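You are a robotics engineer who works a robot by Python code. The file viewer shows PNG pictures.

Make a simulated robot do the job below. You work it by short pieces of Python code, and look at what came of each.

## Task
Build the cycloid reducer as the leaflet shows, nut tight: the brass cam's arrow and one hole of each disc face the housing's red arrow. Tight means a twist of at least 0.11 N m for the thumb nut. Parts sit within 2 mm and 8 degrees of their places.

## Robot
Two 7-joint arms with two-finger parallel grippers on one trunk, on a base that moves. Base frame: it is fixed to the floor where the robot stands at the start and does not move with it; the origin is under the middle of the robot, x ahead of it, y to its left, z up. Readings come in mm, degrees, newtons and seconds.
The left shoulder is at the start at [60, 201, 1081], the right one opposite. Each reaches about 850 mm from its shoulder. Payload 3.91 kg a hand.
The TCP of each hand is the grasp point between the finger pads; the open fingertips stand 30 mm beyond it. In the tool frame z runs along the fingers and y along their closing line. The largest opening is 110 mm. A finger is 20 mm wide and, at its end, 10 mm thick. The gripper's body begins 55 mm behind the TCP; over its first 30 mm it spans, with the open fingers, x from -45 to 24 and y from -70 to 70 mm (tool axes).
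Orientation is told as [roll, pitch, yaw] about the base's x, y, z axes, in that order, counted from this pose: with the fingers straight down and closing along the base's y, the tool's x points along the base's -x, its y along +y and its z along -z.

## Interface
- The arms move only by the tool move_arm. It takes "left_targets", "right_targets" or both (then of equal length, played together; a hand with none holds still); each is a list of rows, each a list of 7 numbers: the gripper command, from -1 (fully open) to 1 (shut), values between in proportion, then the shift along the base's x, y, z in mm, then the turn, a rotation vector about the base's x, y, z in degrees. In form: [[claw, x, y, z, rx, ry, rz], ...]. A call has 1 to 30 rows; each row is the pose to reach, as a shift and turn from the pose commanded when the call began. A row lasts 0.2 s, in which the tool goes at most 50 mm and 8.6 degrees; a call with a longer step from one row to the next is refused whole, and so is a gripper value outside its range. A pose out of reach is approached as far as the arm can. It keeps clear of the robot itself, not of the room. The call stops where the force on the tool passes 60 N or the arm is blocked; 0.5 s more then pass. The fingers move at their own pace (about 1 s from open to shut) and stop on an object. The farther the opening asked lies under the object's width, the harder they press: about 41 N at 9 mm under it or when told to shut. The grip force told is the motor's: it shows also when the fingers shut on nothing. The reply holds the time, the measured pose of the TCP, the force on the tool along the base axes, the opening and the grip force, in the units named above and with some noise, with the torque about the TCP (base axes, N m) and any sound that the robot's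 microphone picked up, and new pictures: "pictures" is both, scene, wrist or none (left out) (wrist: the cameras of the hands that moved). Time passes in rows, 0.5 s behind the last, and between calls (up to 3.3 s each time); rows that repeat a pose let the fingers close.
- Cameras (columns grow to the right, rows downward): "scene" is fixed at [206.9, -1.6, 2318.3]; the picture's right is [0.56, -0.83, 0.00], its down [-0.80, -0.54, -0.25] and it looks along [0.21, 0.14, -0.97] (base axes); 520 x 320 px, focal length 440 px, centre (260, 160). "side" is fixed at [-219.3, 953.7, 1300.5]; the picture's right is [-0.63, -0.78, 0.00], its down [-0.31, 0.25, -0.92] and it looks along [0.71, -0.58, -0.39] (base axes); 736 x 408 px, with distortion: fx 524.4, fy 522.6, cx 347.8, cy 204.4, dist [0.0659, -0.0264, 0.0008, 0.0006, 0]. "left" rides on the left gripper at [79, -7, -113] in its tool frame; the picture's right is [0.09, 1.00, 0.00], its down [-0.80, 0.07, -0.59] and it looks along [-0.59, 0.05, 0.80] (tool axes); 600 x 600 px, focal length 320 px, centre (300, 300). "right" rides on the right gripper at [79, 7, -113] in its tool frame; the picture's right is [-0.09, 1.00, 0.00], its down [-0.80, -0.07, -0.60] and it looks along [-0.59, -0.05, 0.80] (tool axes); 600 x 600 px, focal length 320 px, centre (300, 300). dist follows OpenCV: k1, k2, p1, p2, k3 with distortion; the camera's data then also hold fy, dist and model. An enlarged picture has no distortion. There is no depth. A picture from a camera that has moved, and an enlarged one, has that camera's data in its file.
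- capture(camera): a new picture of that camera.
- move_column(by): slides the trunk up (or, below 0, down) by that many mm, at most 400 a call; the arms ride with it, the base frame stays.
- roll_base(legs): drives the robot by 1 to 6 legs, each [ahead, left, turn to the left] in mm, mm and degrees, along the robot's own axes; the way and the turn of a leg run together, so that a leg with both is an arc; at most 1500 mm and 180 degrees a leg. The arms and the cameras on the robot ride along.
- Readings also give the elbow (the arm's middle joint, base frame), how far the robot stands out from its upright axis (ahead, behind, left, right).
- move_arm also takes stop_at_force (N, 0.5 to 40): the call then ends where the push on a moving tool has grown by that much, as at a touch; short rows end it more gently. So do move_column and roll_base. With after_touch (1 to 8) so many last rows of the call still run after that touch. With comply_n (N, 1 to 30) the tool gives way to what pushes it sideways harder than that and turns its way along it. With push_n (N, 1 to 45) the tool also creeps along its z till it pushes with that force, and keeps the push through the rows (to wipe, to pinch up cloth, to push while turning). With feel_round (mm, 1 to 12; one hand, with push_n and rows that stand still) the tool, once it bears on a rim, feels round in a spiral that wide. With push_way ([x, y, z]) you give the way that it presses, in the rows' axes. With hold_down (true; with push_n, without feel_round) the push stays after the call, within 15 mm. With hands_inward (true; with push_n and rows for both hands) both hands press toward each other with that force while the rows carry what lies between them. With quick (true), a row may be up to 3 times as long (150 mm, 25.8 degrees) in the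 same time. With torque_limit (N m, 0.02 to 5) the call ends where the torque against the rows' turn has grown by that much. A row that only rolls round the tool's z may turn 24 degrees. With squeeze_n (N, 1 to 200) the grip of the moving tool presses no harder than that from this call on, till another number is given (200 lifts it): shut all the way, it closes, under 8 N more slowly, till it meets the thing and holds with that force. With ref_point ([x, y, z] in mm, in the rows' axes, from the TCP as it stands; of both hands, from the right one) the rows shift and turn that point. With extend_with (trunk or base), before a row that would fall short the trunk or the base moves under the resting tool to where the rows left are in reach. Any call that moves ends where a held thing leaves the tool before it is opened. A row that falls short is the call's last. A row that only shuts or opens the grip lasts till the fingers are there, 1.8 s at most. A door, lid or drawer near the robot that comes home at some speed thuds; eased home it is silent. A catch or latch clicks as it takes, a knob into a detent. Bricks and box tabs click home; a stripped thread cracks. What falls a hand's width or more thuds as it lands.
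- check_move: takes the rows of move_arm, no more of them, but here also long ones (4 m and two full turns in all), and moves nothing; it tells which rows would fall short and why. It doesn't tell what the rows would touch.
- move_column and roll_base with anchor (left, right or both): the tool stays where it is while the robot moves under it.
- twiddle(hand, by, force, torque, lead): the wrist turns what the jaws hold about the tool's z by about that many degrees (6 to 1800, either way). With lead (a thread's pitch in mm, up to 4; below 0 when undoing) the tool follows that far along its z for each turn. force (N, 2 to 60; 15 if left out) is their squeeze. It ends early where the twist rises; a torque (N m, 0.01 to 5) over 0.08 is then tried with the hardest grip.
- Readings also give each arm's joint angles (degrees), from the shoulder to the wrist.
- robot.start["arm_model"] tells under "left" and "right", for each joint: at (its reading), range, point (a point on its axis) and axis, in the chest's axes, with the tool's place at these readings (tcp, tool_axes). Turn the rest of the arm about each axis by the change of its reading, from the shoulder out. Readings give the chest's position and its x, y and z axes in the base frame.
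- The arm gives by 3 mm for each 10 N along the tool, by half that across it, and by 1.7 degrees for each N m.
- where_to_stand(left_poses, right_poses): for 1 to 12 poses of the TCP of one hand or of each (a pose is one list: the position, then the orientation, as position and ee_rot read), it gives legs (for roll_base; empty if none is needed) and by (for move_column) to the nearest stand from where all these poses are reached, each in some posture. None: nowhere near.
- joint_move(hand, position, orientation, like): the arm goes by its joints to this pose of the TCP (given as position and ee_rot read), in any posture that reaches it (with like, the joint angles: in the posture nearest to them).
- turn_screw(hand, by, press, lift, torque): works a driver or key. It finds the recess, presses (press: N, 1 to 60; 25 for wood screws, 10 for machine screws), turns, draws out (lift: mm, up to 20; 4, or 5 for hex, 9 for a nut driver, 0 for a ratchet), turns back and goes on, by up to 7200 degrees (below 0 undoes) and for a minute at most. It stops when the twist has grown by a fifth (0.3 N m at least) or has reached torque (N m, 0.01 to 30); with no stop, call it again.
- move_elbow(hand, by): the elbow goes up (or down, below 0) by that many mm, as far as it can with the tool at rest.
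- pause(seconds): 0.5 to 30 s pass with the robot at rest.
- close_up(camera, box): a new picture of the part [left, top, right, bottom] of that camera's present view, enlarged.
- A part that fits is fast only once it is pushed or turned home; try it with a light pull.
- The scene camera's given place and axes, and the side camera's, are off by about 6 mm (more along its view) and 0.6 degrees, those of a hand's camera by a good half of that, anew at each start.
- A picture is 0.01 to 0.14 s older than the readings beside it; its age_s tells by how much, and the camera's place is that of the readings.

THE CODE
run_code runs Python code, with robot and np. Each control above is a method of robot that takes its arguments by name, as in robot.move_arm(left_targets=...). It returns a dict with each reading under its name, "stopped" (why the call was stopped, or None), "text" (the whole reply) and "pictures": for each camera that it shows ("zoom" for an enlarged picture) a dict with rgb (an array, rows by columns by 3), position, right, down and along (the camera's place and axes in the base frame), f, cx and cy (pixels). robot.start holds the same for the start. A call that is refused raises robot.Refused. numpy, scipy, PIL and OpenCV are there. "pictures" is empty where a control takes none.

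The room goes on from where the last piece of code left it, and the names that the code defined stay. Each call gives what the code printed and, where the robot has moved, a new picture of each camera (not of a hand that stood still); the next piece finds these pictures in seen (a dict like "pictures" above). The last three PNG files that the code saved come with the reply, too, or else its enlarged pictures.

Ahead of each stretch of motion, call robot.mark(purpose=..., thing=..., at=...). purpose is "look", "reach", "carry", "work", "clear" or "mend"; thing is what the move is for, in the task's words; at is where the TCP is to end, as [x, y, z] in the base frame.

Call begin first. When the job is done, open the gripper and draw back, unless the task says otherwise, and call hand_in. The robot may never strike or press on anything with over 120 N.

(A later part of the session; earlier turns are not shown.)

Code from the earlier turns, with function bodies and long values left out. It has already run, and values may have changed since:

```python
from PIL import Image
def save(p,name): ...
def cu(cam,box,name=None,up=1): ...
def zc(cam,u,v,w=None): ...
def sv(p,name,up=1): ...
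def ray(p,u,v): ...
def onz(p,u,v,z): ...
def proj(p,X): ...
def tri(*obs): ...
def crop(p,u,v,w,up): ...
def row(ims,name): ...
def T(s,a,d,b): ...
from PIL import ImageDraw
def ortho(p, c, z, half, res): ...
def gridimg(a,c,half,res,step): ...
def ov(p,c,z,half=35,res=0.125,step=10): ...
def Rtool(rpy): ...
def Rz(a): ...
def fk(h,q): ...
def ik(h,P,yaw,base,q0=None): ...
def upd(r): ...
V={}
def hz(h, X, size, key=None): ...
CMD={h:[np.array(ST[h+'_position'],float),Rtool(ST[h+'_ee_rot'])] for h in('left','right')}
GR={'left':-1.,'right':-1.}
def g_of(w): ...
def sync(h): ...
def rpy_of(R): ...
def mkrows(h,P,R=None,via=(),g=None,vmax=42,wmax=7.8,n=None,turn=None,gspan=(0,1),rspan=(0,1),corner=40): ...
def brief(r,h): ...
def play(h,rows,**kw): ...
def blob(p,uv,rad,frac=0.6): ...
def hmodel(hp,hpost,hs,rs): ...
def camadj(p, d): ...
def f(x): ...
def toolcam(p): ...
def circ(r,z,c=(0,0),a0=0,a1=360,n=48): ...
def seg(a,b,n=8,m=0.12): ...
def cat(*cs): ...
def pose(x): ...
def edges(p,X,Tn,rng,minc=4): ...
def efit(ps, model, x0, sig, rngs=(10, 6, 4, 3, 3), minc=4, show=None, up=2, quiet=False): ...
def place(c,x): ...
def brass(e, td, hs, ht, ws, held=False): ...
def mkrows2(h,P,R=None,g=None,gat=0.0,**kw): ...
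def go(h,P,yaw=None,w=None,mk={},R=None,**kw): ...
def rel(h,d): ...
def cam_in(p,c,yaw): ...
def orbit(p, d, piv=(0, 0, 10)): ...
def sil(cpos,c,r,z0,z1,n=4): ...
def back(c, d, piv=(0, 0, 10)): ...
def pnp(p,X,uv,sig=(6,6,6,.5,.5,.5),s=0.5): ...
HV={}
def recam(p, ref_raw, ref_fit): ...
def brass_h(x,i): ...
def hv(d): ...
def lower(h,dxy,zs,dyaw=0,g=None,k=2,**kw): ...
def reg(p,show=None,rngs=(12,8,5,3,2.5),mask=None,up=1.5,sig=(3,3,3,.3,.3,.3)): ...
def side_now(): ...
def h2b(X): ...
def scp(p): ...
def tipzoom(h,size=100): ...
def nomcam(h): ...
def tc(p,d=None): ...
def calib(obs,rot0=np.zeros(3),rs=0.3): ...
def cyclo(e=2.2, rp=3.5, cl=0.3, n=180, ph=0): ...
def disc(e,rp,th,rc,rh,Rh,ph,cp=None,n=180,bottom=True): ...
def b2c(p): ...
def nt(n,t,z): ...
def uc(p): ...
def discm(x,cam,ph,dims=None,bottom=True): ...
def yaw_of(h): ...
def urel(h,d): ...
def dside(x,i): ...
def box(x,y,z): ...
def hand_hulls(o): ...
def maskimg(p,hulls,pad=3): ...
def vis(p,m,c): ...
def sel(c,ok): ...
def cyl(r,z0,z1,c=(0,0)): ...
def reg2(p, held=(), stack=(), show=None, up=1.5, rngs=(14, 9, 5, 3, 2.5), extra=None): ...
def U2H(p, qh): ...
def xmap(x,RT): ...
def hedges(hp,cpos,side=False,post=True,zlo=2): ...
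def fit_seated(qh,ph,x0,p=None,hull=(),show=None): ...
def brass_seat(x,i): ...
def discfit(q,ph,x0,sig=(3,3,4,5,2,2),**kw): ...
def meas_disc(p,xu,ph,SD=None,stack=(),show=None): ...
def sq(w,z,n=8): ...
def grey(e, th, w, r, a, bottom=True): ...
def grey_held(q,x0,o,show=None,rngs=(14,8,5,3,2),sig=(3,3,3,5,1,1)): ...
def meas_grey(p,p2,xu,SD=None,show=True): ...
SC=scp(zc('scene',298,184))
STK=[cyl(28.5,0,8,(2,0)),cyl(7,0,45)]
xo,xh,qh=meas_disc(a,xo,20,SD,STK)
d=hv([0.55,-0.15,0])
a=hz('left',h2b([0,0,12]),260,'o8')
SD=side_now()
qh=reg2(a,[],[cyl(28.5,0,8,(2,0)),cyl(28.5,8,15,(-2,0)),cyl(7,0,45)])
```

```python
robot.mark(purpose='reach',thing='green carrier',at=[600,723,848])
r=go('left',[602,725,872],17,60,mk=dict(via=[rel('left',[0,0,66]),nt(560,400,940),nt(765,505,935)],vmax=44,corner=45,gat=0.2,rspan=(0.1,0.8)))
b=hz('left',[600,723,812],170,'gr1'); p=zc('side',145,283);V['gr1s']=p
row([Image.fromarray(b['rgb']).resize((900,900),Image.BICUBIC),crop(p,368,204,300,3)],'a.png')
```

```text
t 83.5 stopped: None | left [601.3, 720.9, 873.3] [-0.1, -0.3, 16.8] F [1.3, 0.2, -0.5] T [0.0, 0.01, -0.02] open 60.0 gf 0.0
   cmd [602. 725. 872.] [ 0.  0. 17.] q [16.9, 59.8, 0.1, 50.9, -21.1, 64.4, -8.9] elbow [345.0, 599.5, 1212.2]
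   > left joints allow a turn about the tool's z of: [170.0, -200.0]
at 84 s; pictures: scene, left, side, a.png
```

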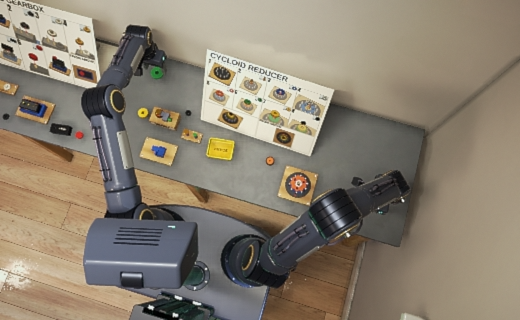

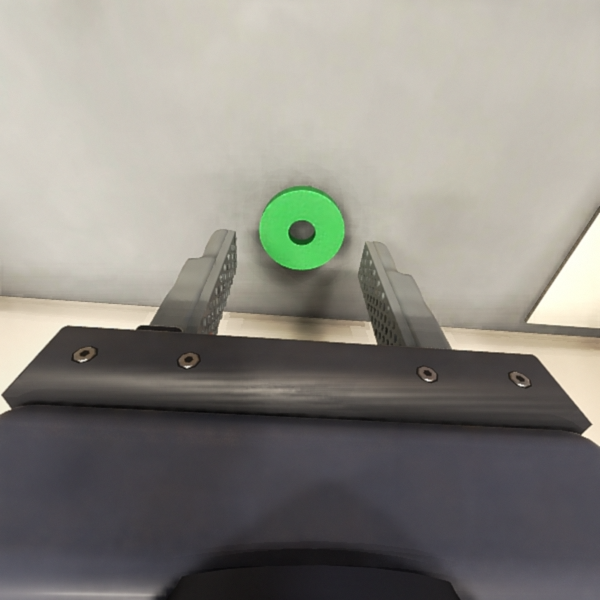

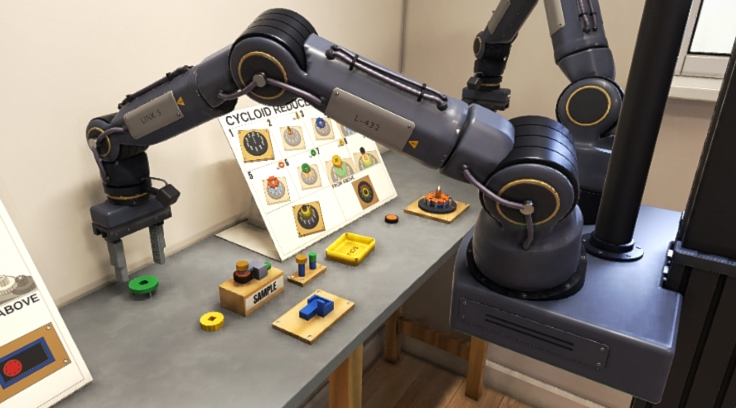

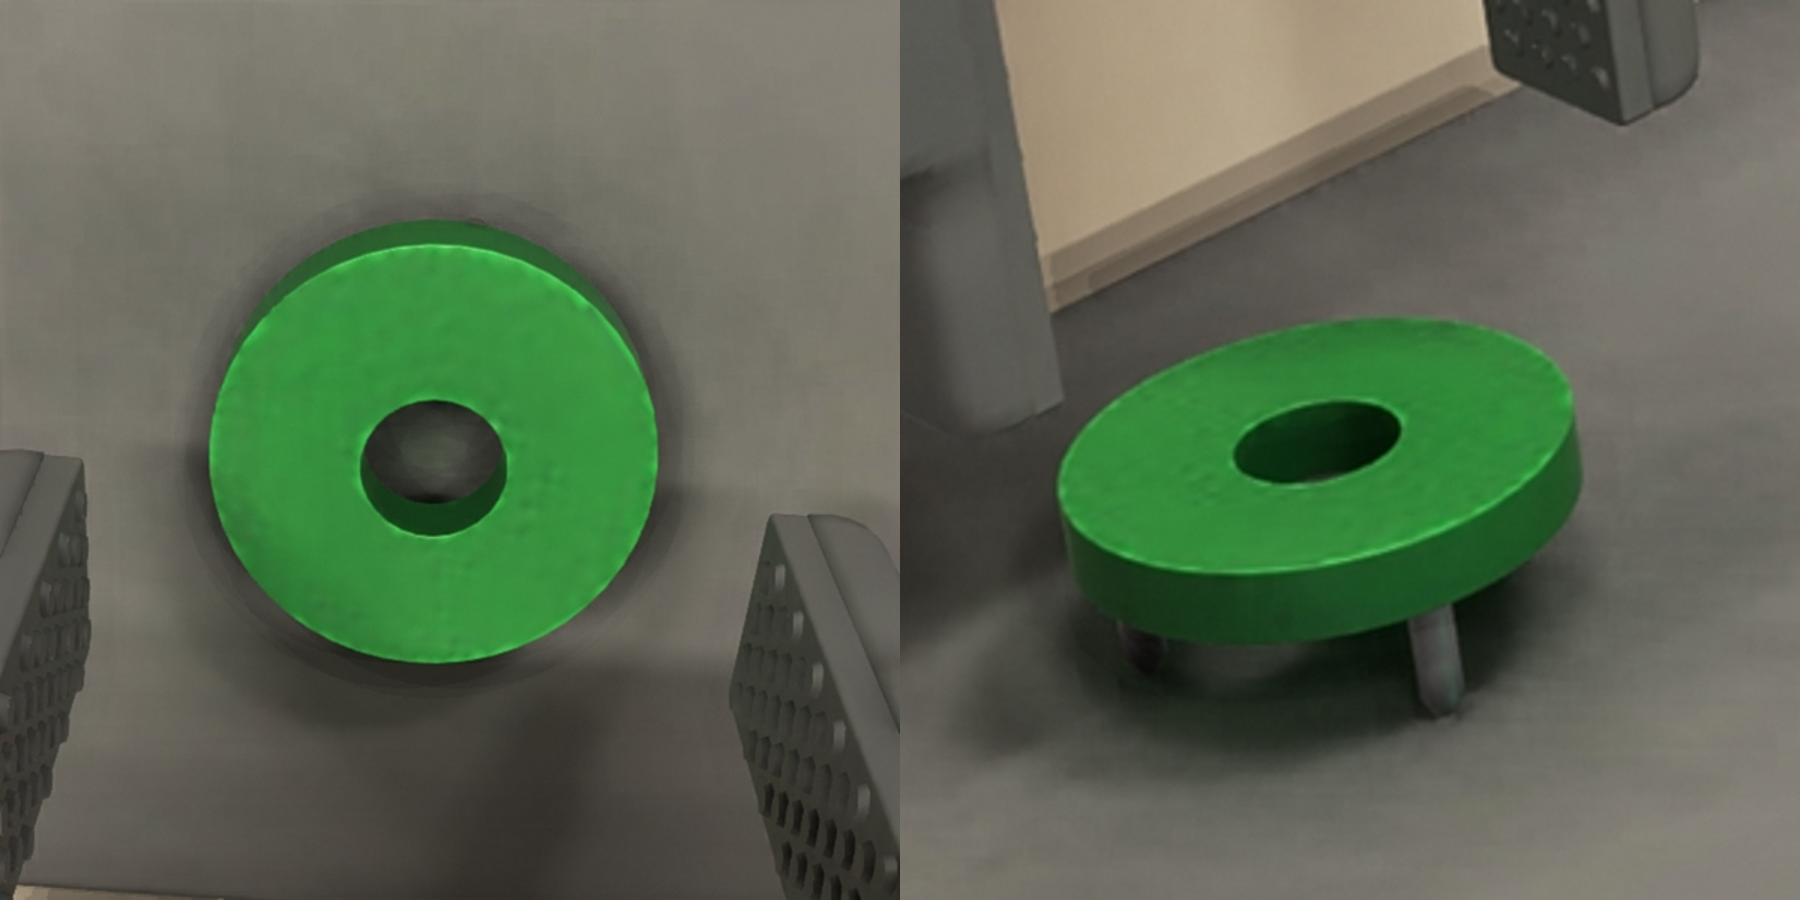

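```python
def green(r,th,rh,cp,pins=None,farhole=True):
    a=np.degrees(np.arctan2(cp[1],cp[0]))
    cs=[circ(r,th,n=72),circ(rh,th,n=28),circ(r,0,a0=a-55,a1=a+55,n=24)]
    if farhole: cs.append(circ(rh,0,a0=a+125,a1=a+235,n=10))
    return cat(*cs)
q=uc(V['gr1']);c0=onz(q,434/1.5,468/1.5,-53)
xgr=efit([q],lambda x,i:place(green(*x[6:9],[-1,0]),x),[c0[0],c0[1],-60,0,-.15,-.3,23,7,7.5],[3,3,4,.01,.2,.2,.05,1,.3],rngs=(14,8,5,3,2))
s=b2c(recam(V['gr1s'],None,HV['sd']));c0=onz(s,218+(1317-900)/3,54+442/3,820)
def gside(x,i):
    R,t=pose(x);cp=R.T@(s['position']-t);r,th,rh,rp,L=x[6:11]
    cs=[green(r,th,rh,cp,farhole=False),sil(cp,np.zeros(2),r,0,th,5)]
    cs+=[sil(cp,np.array([18.,0]),rp,-12.5,-4,12),sil(cp,18*np.array([-.5,-.866]),rp,-12.7,-10.2,5)]
    return place(cat(*cs),x)
xs=efit([s],gside,[c0[0],c0[1],813,188,0,0,23,7,7.5,2,14.5],[4,4,.01,3,.1,.1,.3,1,.3,.3,.01],rngs=(7,5,3,2),minc=1.5,show='a.png',up=2)
for z in(-13,-14,-15): print(z,proj(s,place((np.array([[18,0,z]]),np.zeros((1,3))),xs)[0])*2)
```

```text
fit [ -1.67   1.18 -59.09   0.    -0.03  -0.25  23.     7.66   7.49] 
  sd [0.17 0.03 0.41 0.01 0.14 0.14 0.05 0.1  0.03] n 134 rms 0.15
fit [600.88 723.06 813.   188.49   0.09  -0.09  22.99   7.66   7.37   1.96  14.5 ] 
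  sd [0.1  0.04 0.01 0.18 0.08 0.08 0.03 0.06 0.06 0.04 0.01] n 168 rms 0.28
-13 [[798.54 574.94]]
-14 [[799.48 580.94]]
-15 [[800.43 586.93]]
at 84 s; pictures: a.png
```

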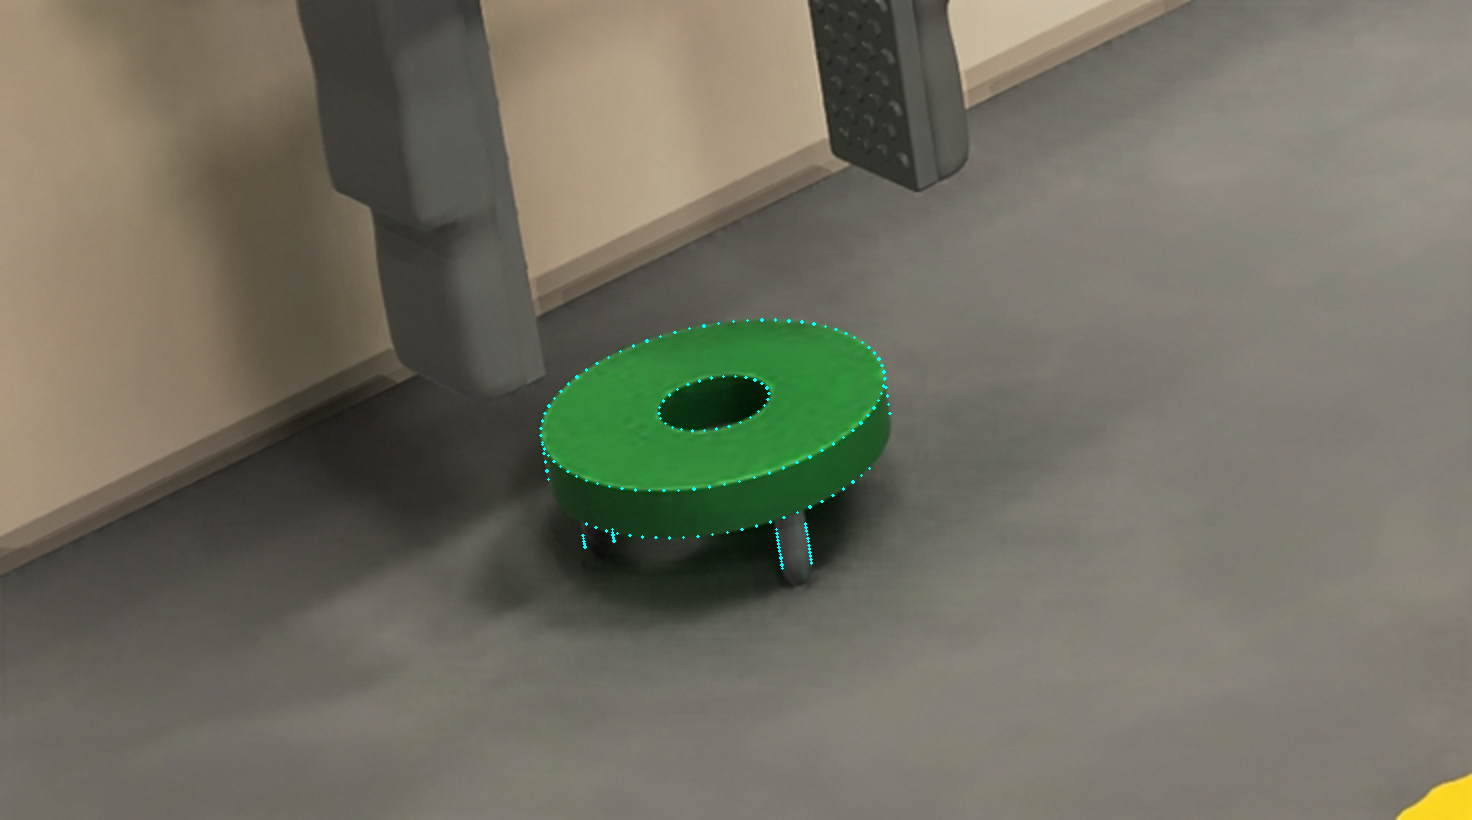

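```python
r=go('left',urel('left',[-1.6,1.1,-25.6]),None,54,mk=dict(vmax=10))
GN=[23,7.6,7.45]
p=hz('left',[600,723,815],180,'gr2');q=uc(p)
xgr=efit([q],lambda x,i:place(green(*GN,[-1,0]),x),[0,0,-33.5,0,-.15,-.3],[3,3,4,.01,.3,.3],rngs=(14,8,5,3,2),show='a.png',up=1.5)
```

```text
t 84.6 stopped: None | left [599.0, 721.0, 848.4] [-0.1, 0.0, 17.1] F [-1.0, -0.4, -0.2] T [-0.02, 0.0, 0.04] open 54.1 gf 0.1
   cmd [600.15 725.58 846.4 ] [ 0.  0. 17.] q [17.7, 62.0, -0.3, 50.9, -21.2, 62.2, -8.7] elbow [346.3, 601.2, 1197.5]
   > left joints allow a turn about the tool's z of: [170.0, -200.0]
fit [  0.09  -0.07 -34.27   0.     0.06  -0.4 ] 
  sd [0.05 0.02 0.09 0.01 0.14 0.12] n 134 rms 0.20
at 85 s; pictures: scene, left, side, a.png
```

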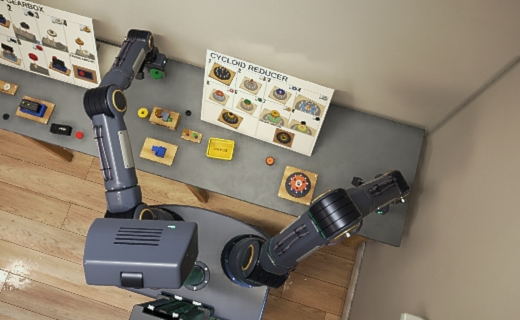

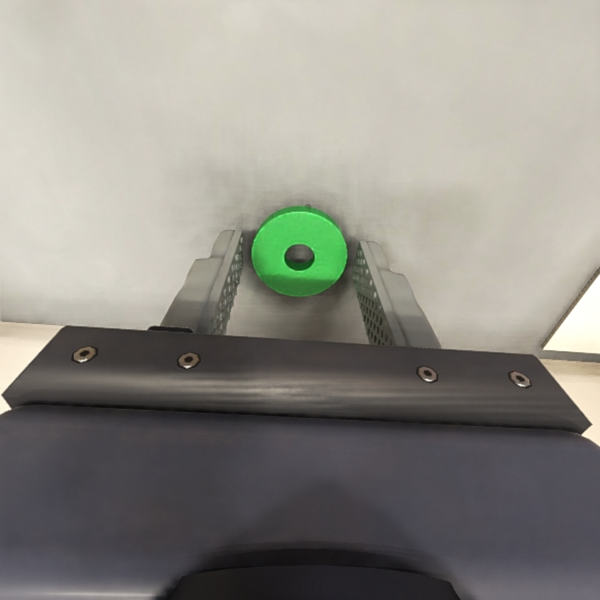

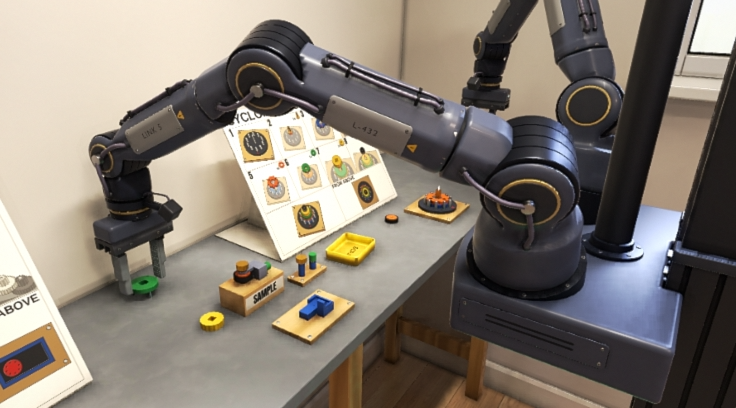

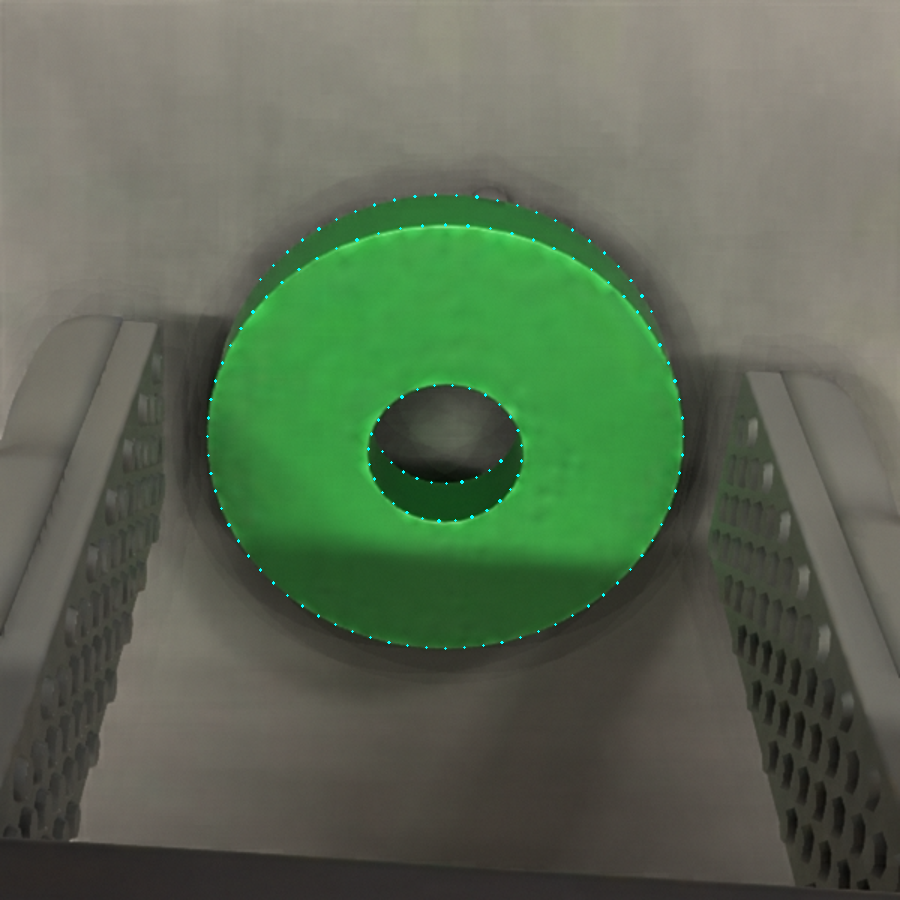

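```python
r=play('left',[[GR['left'],0,0,-1.2,0,0,0],[1,0,0,-1.2,0,0,0],[1,0,0,-1.2,0,0,0]],squeeze_n=20)
p=hz('left',[600,723,815],180,'gr3');q=uc(p)
xgr=efit([q],lambda x,i:place(green(*GN,[-1,0]),x),[0,0,-33,0,-.15,-.3],[3,3,4,.01,1,1],rngs=(10,6,4,3,2))
p2=hz('left',[600-17,723-2.5,801],100,'gr3p');q2=uc(p2)
im=Image.fromarray(p2['rgb']).resize((1200,1200),Image.BICUBIC);dr=ImageDraw.Draw(im)
for u,v in proj(q2,place(circ(2,-12.8,18*np.array([np.cos(np.radians(171.4)),np.sin(np.radians(171.4))]),n=24),xgr)[0])*2: dr.ellipse([u-1,v-1,u+1,v+1],fill='cyan')
im.crop((300,300,900,900)).save('a.png')
```

```text
t 86.3 stopped: None | left [599.7, 723.0, 848.3] [0.0, 0.1, 17.1] F [0.5, 0.3, 2.2] T [0.02, 0.0, 0.01] open 44.5 gf 18.3
   cmd [600.15 725.58 845.2 ] [ 0.  0. 17.] q [17.7, 62.4, -0.3, 50.3, -21.2, 62.5, -8.7] elbow [349.3, 601.4, 1196.7]
   > left joints allow a turn about the tool's z of: [170.0, -200.0]
fit [ -0.49  -0.02 -33.24  -0.     0.05  -0.48] 
  sd [0.06 0.02 0.11 0.01 0.16 0.14] n 132 rms 0.29
at 86 s; pictures: scene, left, side, a.png
```

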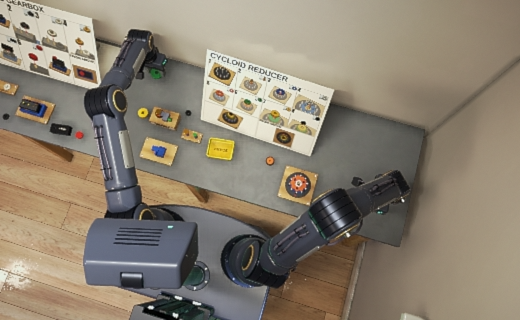

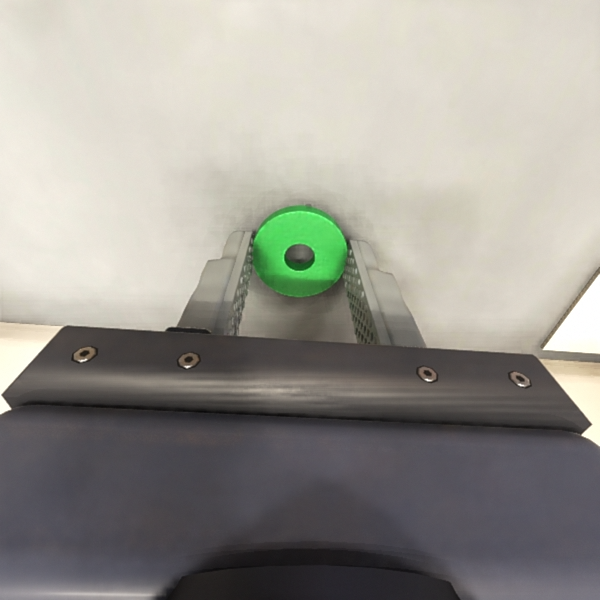

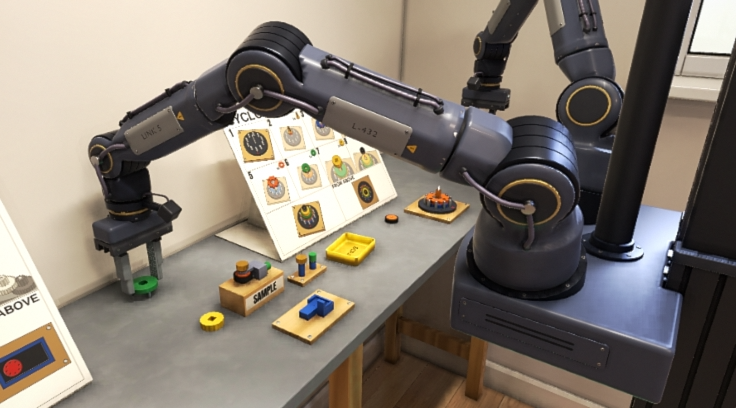

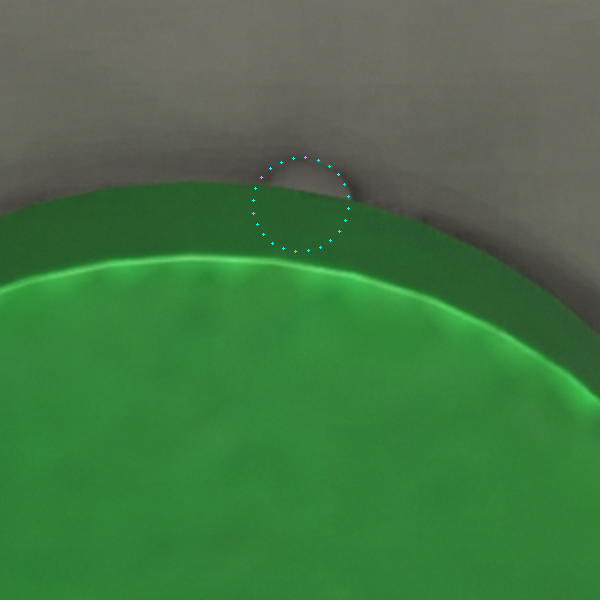

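```python
robot.mark(purpose='carry',thing='green carrier',at=[532,58,864])
LOFF=np.array([-1.3,2.6,0.0])
yw=196.0-171.0-0.15
tgt=h2b([-0.1,0,38.5+33.24])-Rz(yw)@np.array([xgr[0],xgr[1],0])+LOFF
top=tgt.copy();top[2]=942
rows=mkrows2('left',tgt+[0,0,20],Rtool([0,0,yw]),via=[nt(778,512,945),nt(560,400,948),top],vmax=44,corner=26,rspan=(0.3,0.8))
last=rows[-1]
for dz in(7,14,19,20): rows.append([last[0],last[1],last[2],last[3]-dz]+last[4:])
print(len(rows),np.array(rows)[-9:,1:4]+CMD['left'][0])
r=play('left',rows)
STK=[cyl(28.5,0,8,(2,0)),cyl(28.5,8,15.6,(-2,0)),cyl(7,0,45)]
a=hz('left',h2b([0,0,28]),260,'gr4'); SD=side_now()
row([Image.fromarray(a['rgb']).resize((900,900),Image.BICUBIC),crop(SD,372,205,300,3)],'a.png')
```

```text
26 [[509.32 153.88 943.15]
 [519.18 111.25 942.62]
 [528.93  69.09 938.87]
 [530.84  60.85 915.89]
 [530.84  60.85 907.14]
 [530.84  60.85 900.14]
 [530.84  60.85 893.14]
 [530.84  60.85 888.14]
 [530.84  60.85 887.14]]
t 92.5 stopped: None | left [529.2, 58.2, 890.6] [0.0, -0.4, 24.9] F [0.4, 0.0, -0.4] T [0.02, 0.02, 0.0] open 44.5 gf 18.6
   cmd [530.84  60.85 887.14] [ 0.    0.   24.85] q [-50.7, 70.5, 6.0, 72.5, -21.6, 55.4, 76.4] elbow [369.5, 260.7, 1272.9]
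   > left joints allow a turn about the tool's z of: [270.0, -140.0]
at 93 s; pictures: scene, left, side, a.png
```

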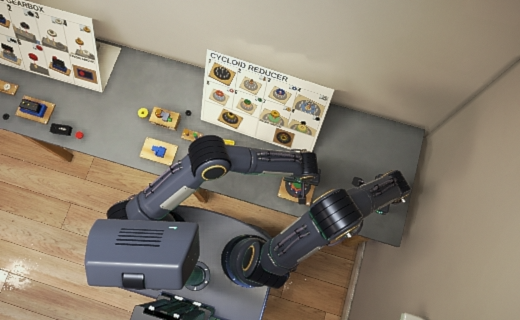

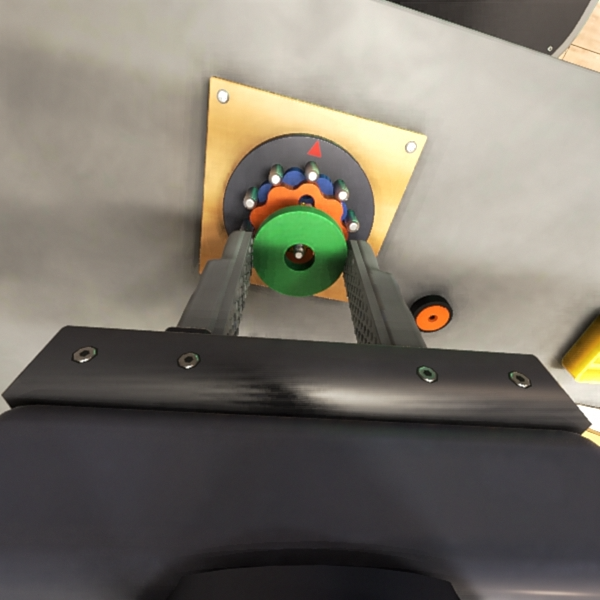

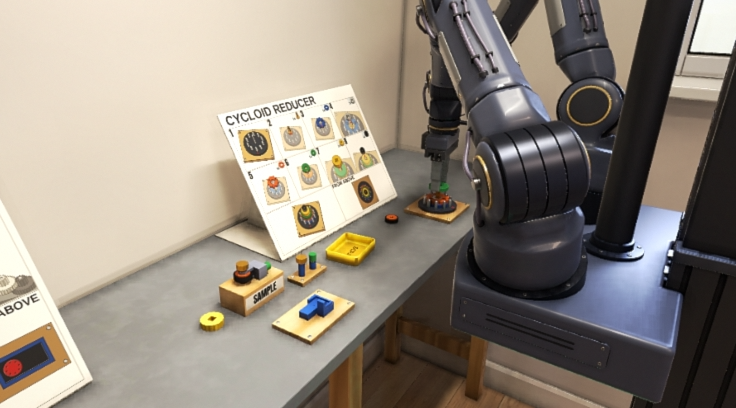

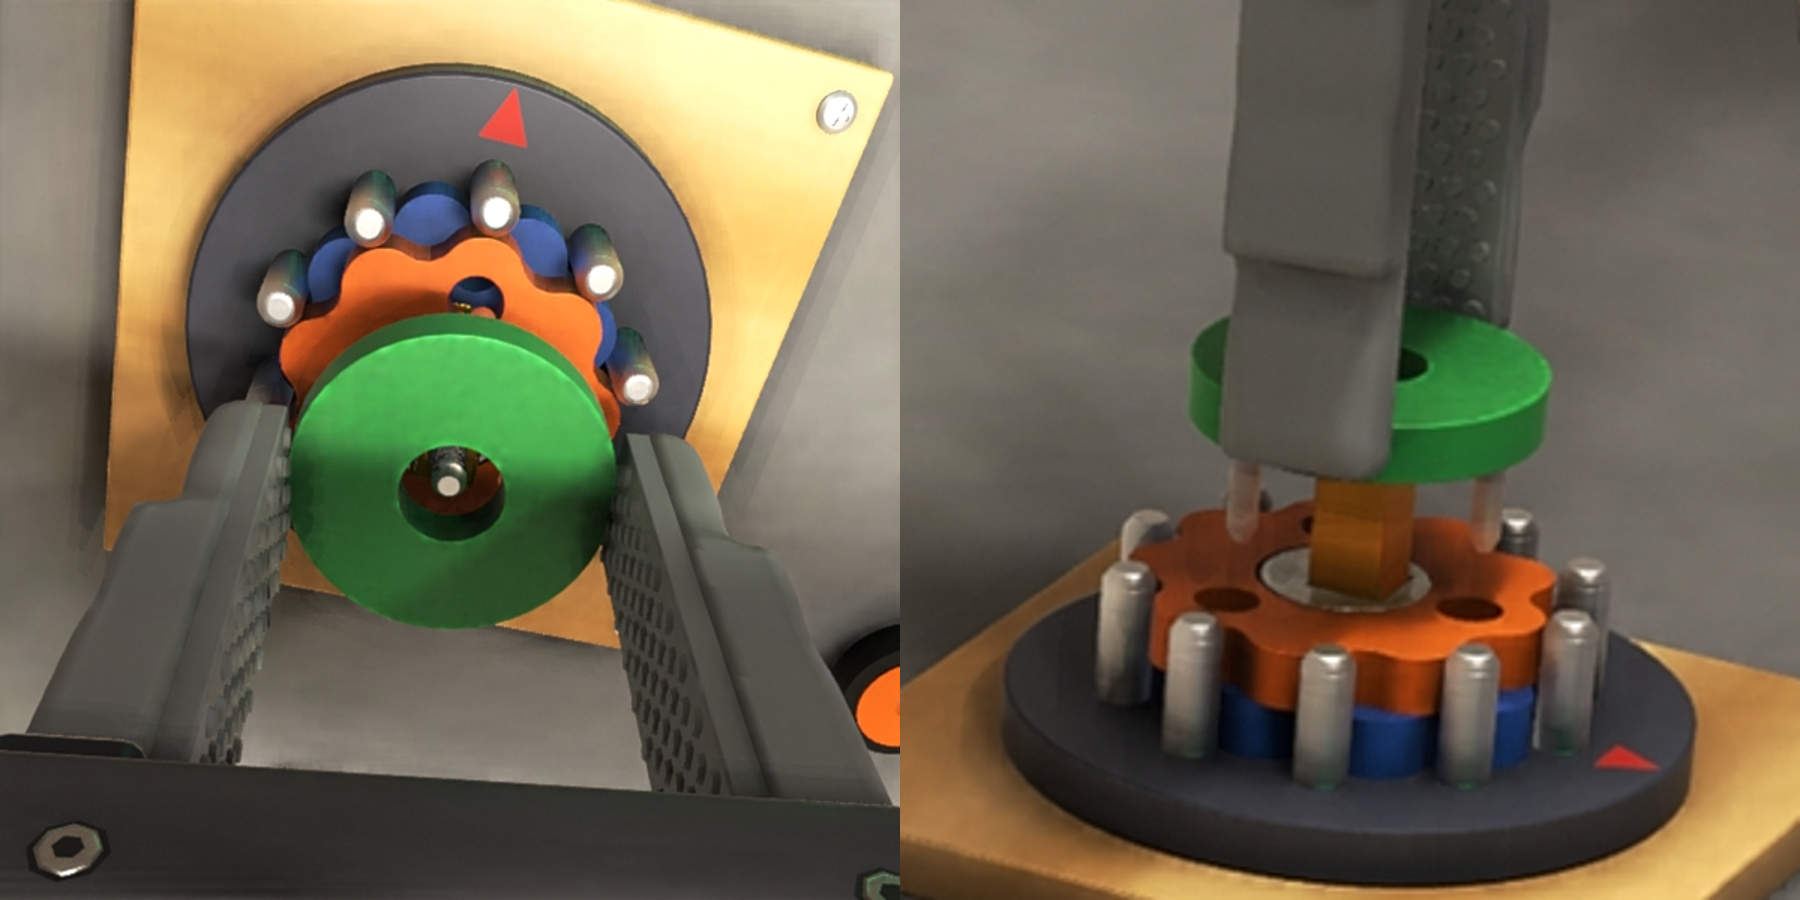

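```python
def meas_green(p,xu,SD,show=True,pinz=(-12,-6),yaw_u=171.0):
    q=uc(p);c=green(*GN,[-1,0],farhole=False);c=sel(c,np.abs(c[0][:,1])<21.5)
    xu=efit([q],lambda x,i:place(c,x),xu,[1,1,1,.01,1,1],rngs=(6,4,3,2))
    qh=reg2(p,[cyl(23.5,xu[2],xu[2]+7.6,xu[:2])],STK)
    RT=U2H(p,qh);x2=xu.copy();x2[3]=yaw_u;xh=xmap(x2,RT);print('green in housing',xh,'tcp',RT[1])
    Hs=[Hh@RT[0].T+RT[1] for Hh in hand_hulls(p['open'])[1:]];Hs=[Hh for Hh in Hs if (Hh.mean(0)-xh[:3])[:2]@SD['position'][:2]>0]
    R,t=pose(xh);cp=R.T@(SD['position']-t)
    c=cat(green(*GN,cp,farhole=False),sil(cp,np.zeros(2),23,0,7.6,6))
    if pinz: c=cat(c,sil(cp,np.array([18.,0]),2,pinz[0],pinz[1],10),sil(cp,18*np.array([-.5,-.866]),2,pinz[0],pinz[1],10))
    c=sel(c,vis(SD,maskimg(SD,Hs,1),place(c,xh)))
    v=SD['position'][:2]/np.linalg.norm(SD['position'][:2]);w=np.array([-v[1],v[0]])
    def mm(x): return np.r_[xh[:2]+w*x[0],xh[2]+x[1],xh[3]+x[2],xh[4:6]+x[3:5]]
    xs=efit([SD],lambda x,i:place(c,mm(x)),np.zeros(5),[1,1,3,.3,.3],rngs=(4,3,2),show='b.png' if show else None,up=2.3,minc=2)
    return xu,xh,qh
xgr,xh,qh=meas_green(V['gr4'],xgr,SD)
p2=hz('left',h2b([14,0,30]),100,'gr4p');q2=recam(p2,None,qh)
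c=circ(2,-12.6,(18,0),-50,50,14);x0=xh.copy()
xx=efit([q2],lambda x,i:place(c,np.r_[x0[:2],x0[2]+x[1],x0[3]+x[0],x0[4:]]),[0,0],[3,2],rngs=(10,6,4,3),show='a.png',up=1.5)
fit_seated(qh,20,[-2.17,-.24,7.97,-.77,0,0],hull=[cyl(24,24,47)])
```

```text
fit [ -0.4   -0.03 -33.54   0.    -0.25  -0.32] 
  sd [0.11 0.04 0.18 0.01 0.25 0.22] n 106 rms 0.24
fit [-1.55 -0.29 -2.03 -0.07 -0.68  0.23] 
  sd [0.03 0.03 0.1  0.07 0.08 0.05] n 144 rms 0.29
green in housing [-0.98 -0.5  38.2  -0.74  0.13 -0.06] tcp [-1.61 -0.55 71.74]
fit [ 0.48  0.64 -1.08  0.    0.19] 
  sd [0.06 0.07 0.58 0.17 0.2 ] n 109 rms 0.36
fit [-0.53  0.14] 
  sd [0.1  0.06] n 14 rms 0.09
fit [-2.06 -0.2   8.01 -0.75  0.17 -0.41] 
  sd [0.16 0.08 0.24 0.15 0.42 0.67] n 65 rms 0.16
at 93 s; pictures: b.png, a.png
```

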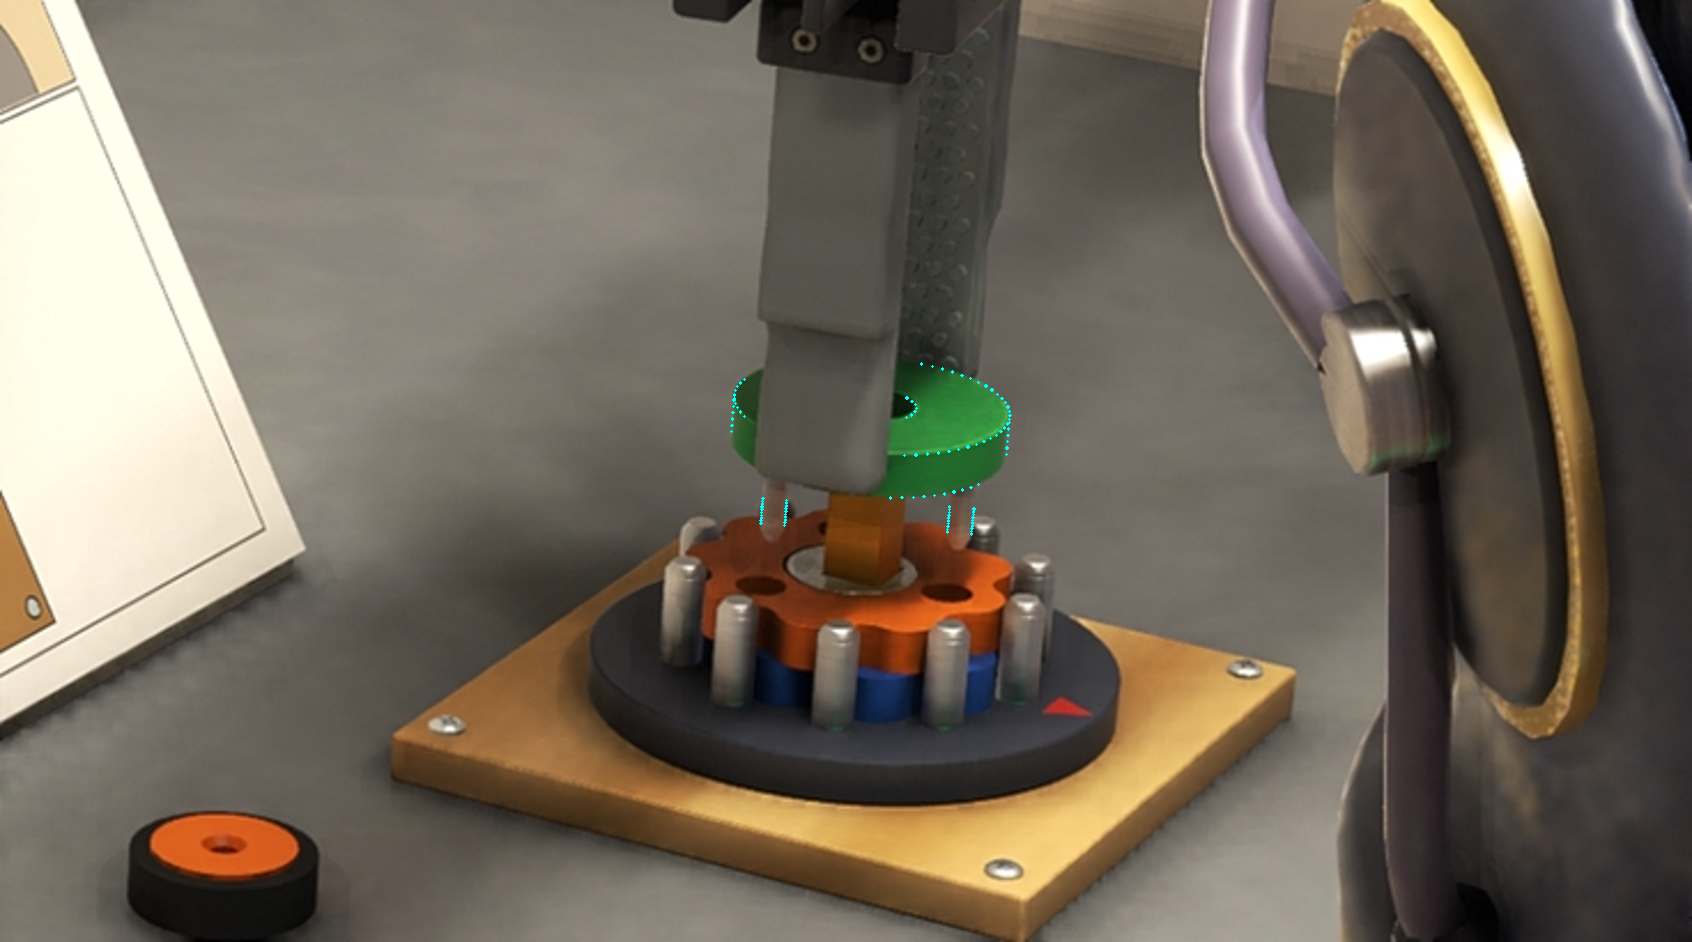

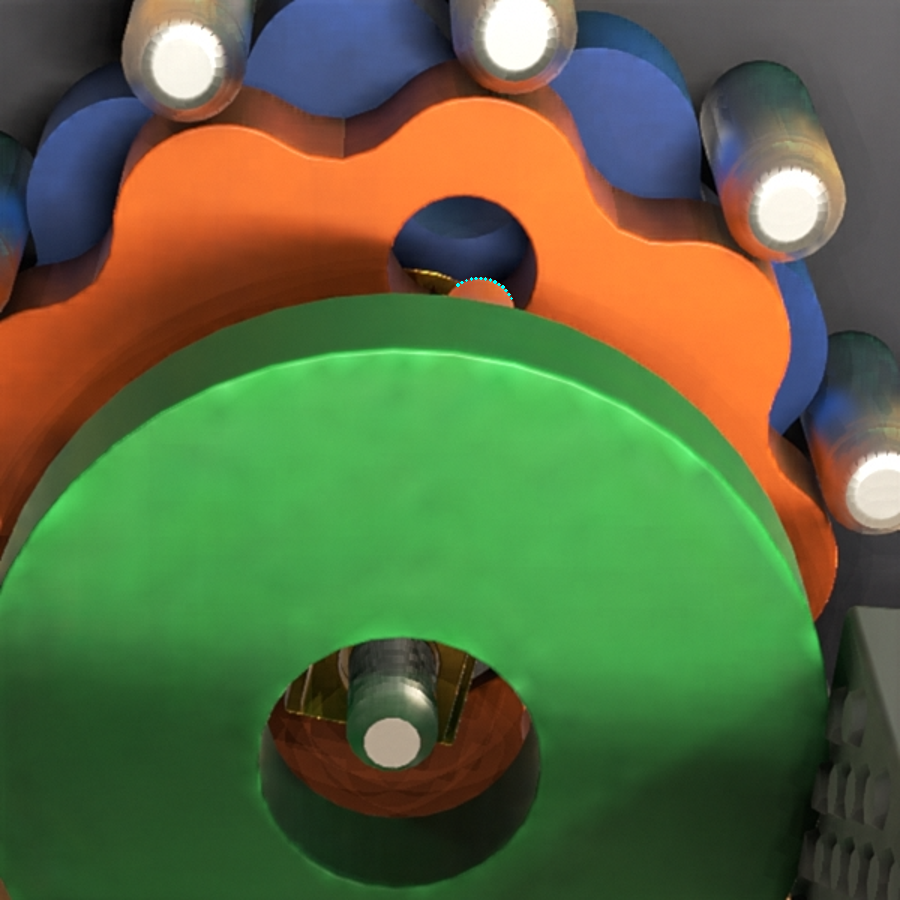

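```python
r=lower('left',hv([0.45,0.4,0]),[1.2,2.5,2.5],k=2,dyaw=0.5)
a=hz('left',h2b([0,0,28]),260,'gr5'); SD=side_now()
xgr,xh,qh=meas_green(a,xgr,SD,show=False,yaw_u=170.45)
```

```text
t 93.3 stopped: None | left [530.4, 57.1, 887.6] [0.1, -0.2, 25.4] F [0.3, 0.0, -0.6] T [-0.03, -0.02, -0.03] open 44.5 gf 18.1
   cmd [530.52  60.34 884.64] [ 0.    0.   25.35] q [-50.8, 70.8, 5.9, 72.3, -21.5, 55.3, 76.9] elbow [368.4, 256.7, 1273.5]
   > left joints allow a turn about the tool's z of: [270.0, -140.0]
fit [ -0.45  -0.03 -33.46   0.    -0.31  -0.25] 
  sd [0.11 0.04 0.18 0.01 0.25 0.23] n 106 rms 0.26
fit [-2.36  0.33 -2.9  -0.12 -0.74  0.2 ] 
  sd [0.03 0.03 0.09 0.07 0.08 0.05] n 144 rms 0.30
green in housing [-0.33 -0.05 36.82 -0.79  0.17 -0.17] tcp [-1.04 -0.09 70.28]
fit [ 0.36  0.75 -0.88 -0.03  0.17] 
  sd [0.06 0.07 0.6  0.17 0.2 ] n 109 rms 0.38
at 93 s; pictures: scene, side, 269_zoom.png, 270_zoom.png
```

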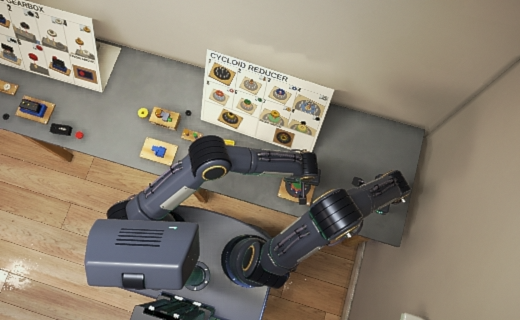

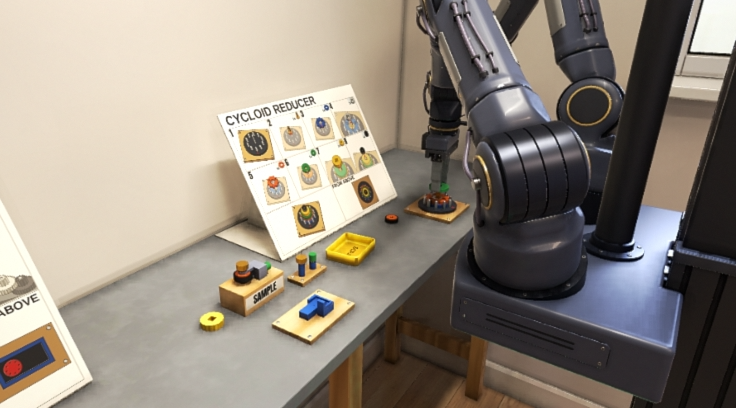

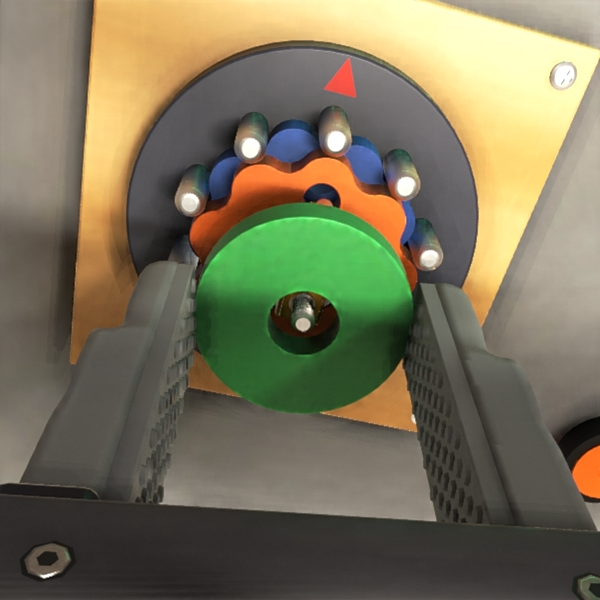

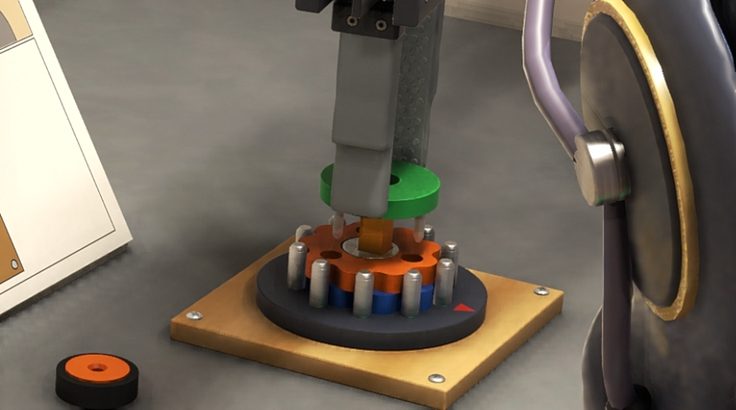

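```python
r=lower('left',hv([0.3,0,0]),[1,2,3.2,4.5,6.5,8.5,11,13.5,15.2,17,19,20.5,21.6,22.1],k=3,stop_at_force=4)
a=hz('left',h2b([0,0,20]),270,'gr6'); SD=side_now()
xgr,xh,qh=meas_green(a,xgr,SD,show=False,yaw_u=170.45,pinz=None)
```

```text
t 96.9 stopped: stopped in row 14 (left hand): the force on the tool changed by as much as was asked; the commanded pose now lies on the row's line, as far along as the tool got | left [529.4, 55.5, 868.4] [0.1, -0.2, 25.4] F [0.7, 0.2, 0.4] T [-0.01, 0.0, 0.01] open 44.5 gf 18.2
   cmd [529.4  55.5 868.4] [ 0.1 -0.2 25.4] q [-50.7, 73.1, 5.3, 72.2, -21.7, 53.1, 77.1] elbow [369.9, 255.6, 1261.3]
   > left joints allow a turn about the tool's z of: [270.0, -140.0]
   > stopped in row 14 (left hand): the force on the tool changed by as much as was asked; the commanded pose now lies on the row's line, as far along as the tool got
fit [ -0.44  -0.03 -33.27   0.    -0.28  -0.53] 
  sd [0.11 0.04 0.19 0.01 0.26 0.24] n 104 rms 0.34
fit [-1.61  0.08 -2.01  0.01 -0.58  0.36] 
  sd [0.03 0.03 0.07 0.07 0.06 0.05] n 153 rms 0.41
green in housing [ 0.08  0.7  15.95 -0.75  0.08  0.19] tcp [-0.56  0.67 49.22]
fit [0.3  0.43 4.31 0.05 0.17] 
  sd [0.06 0.07 1.33 0.19 0.21] n 68 rms 0.21
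at 97 s; pictures: scene, left, side, 274_zoom.png, 275_zoom.png
```

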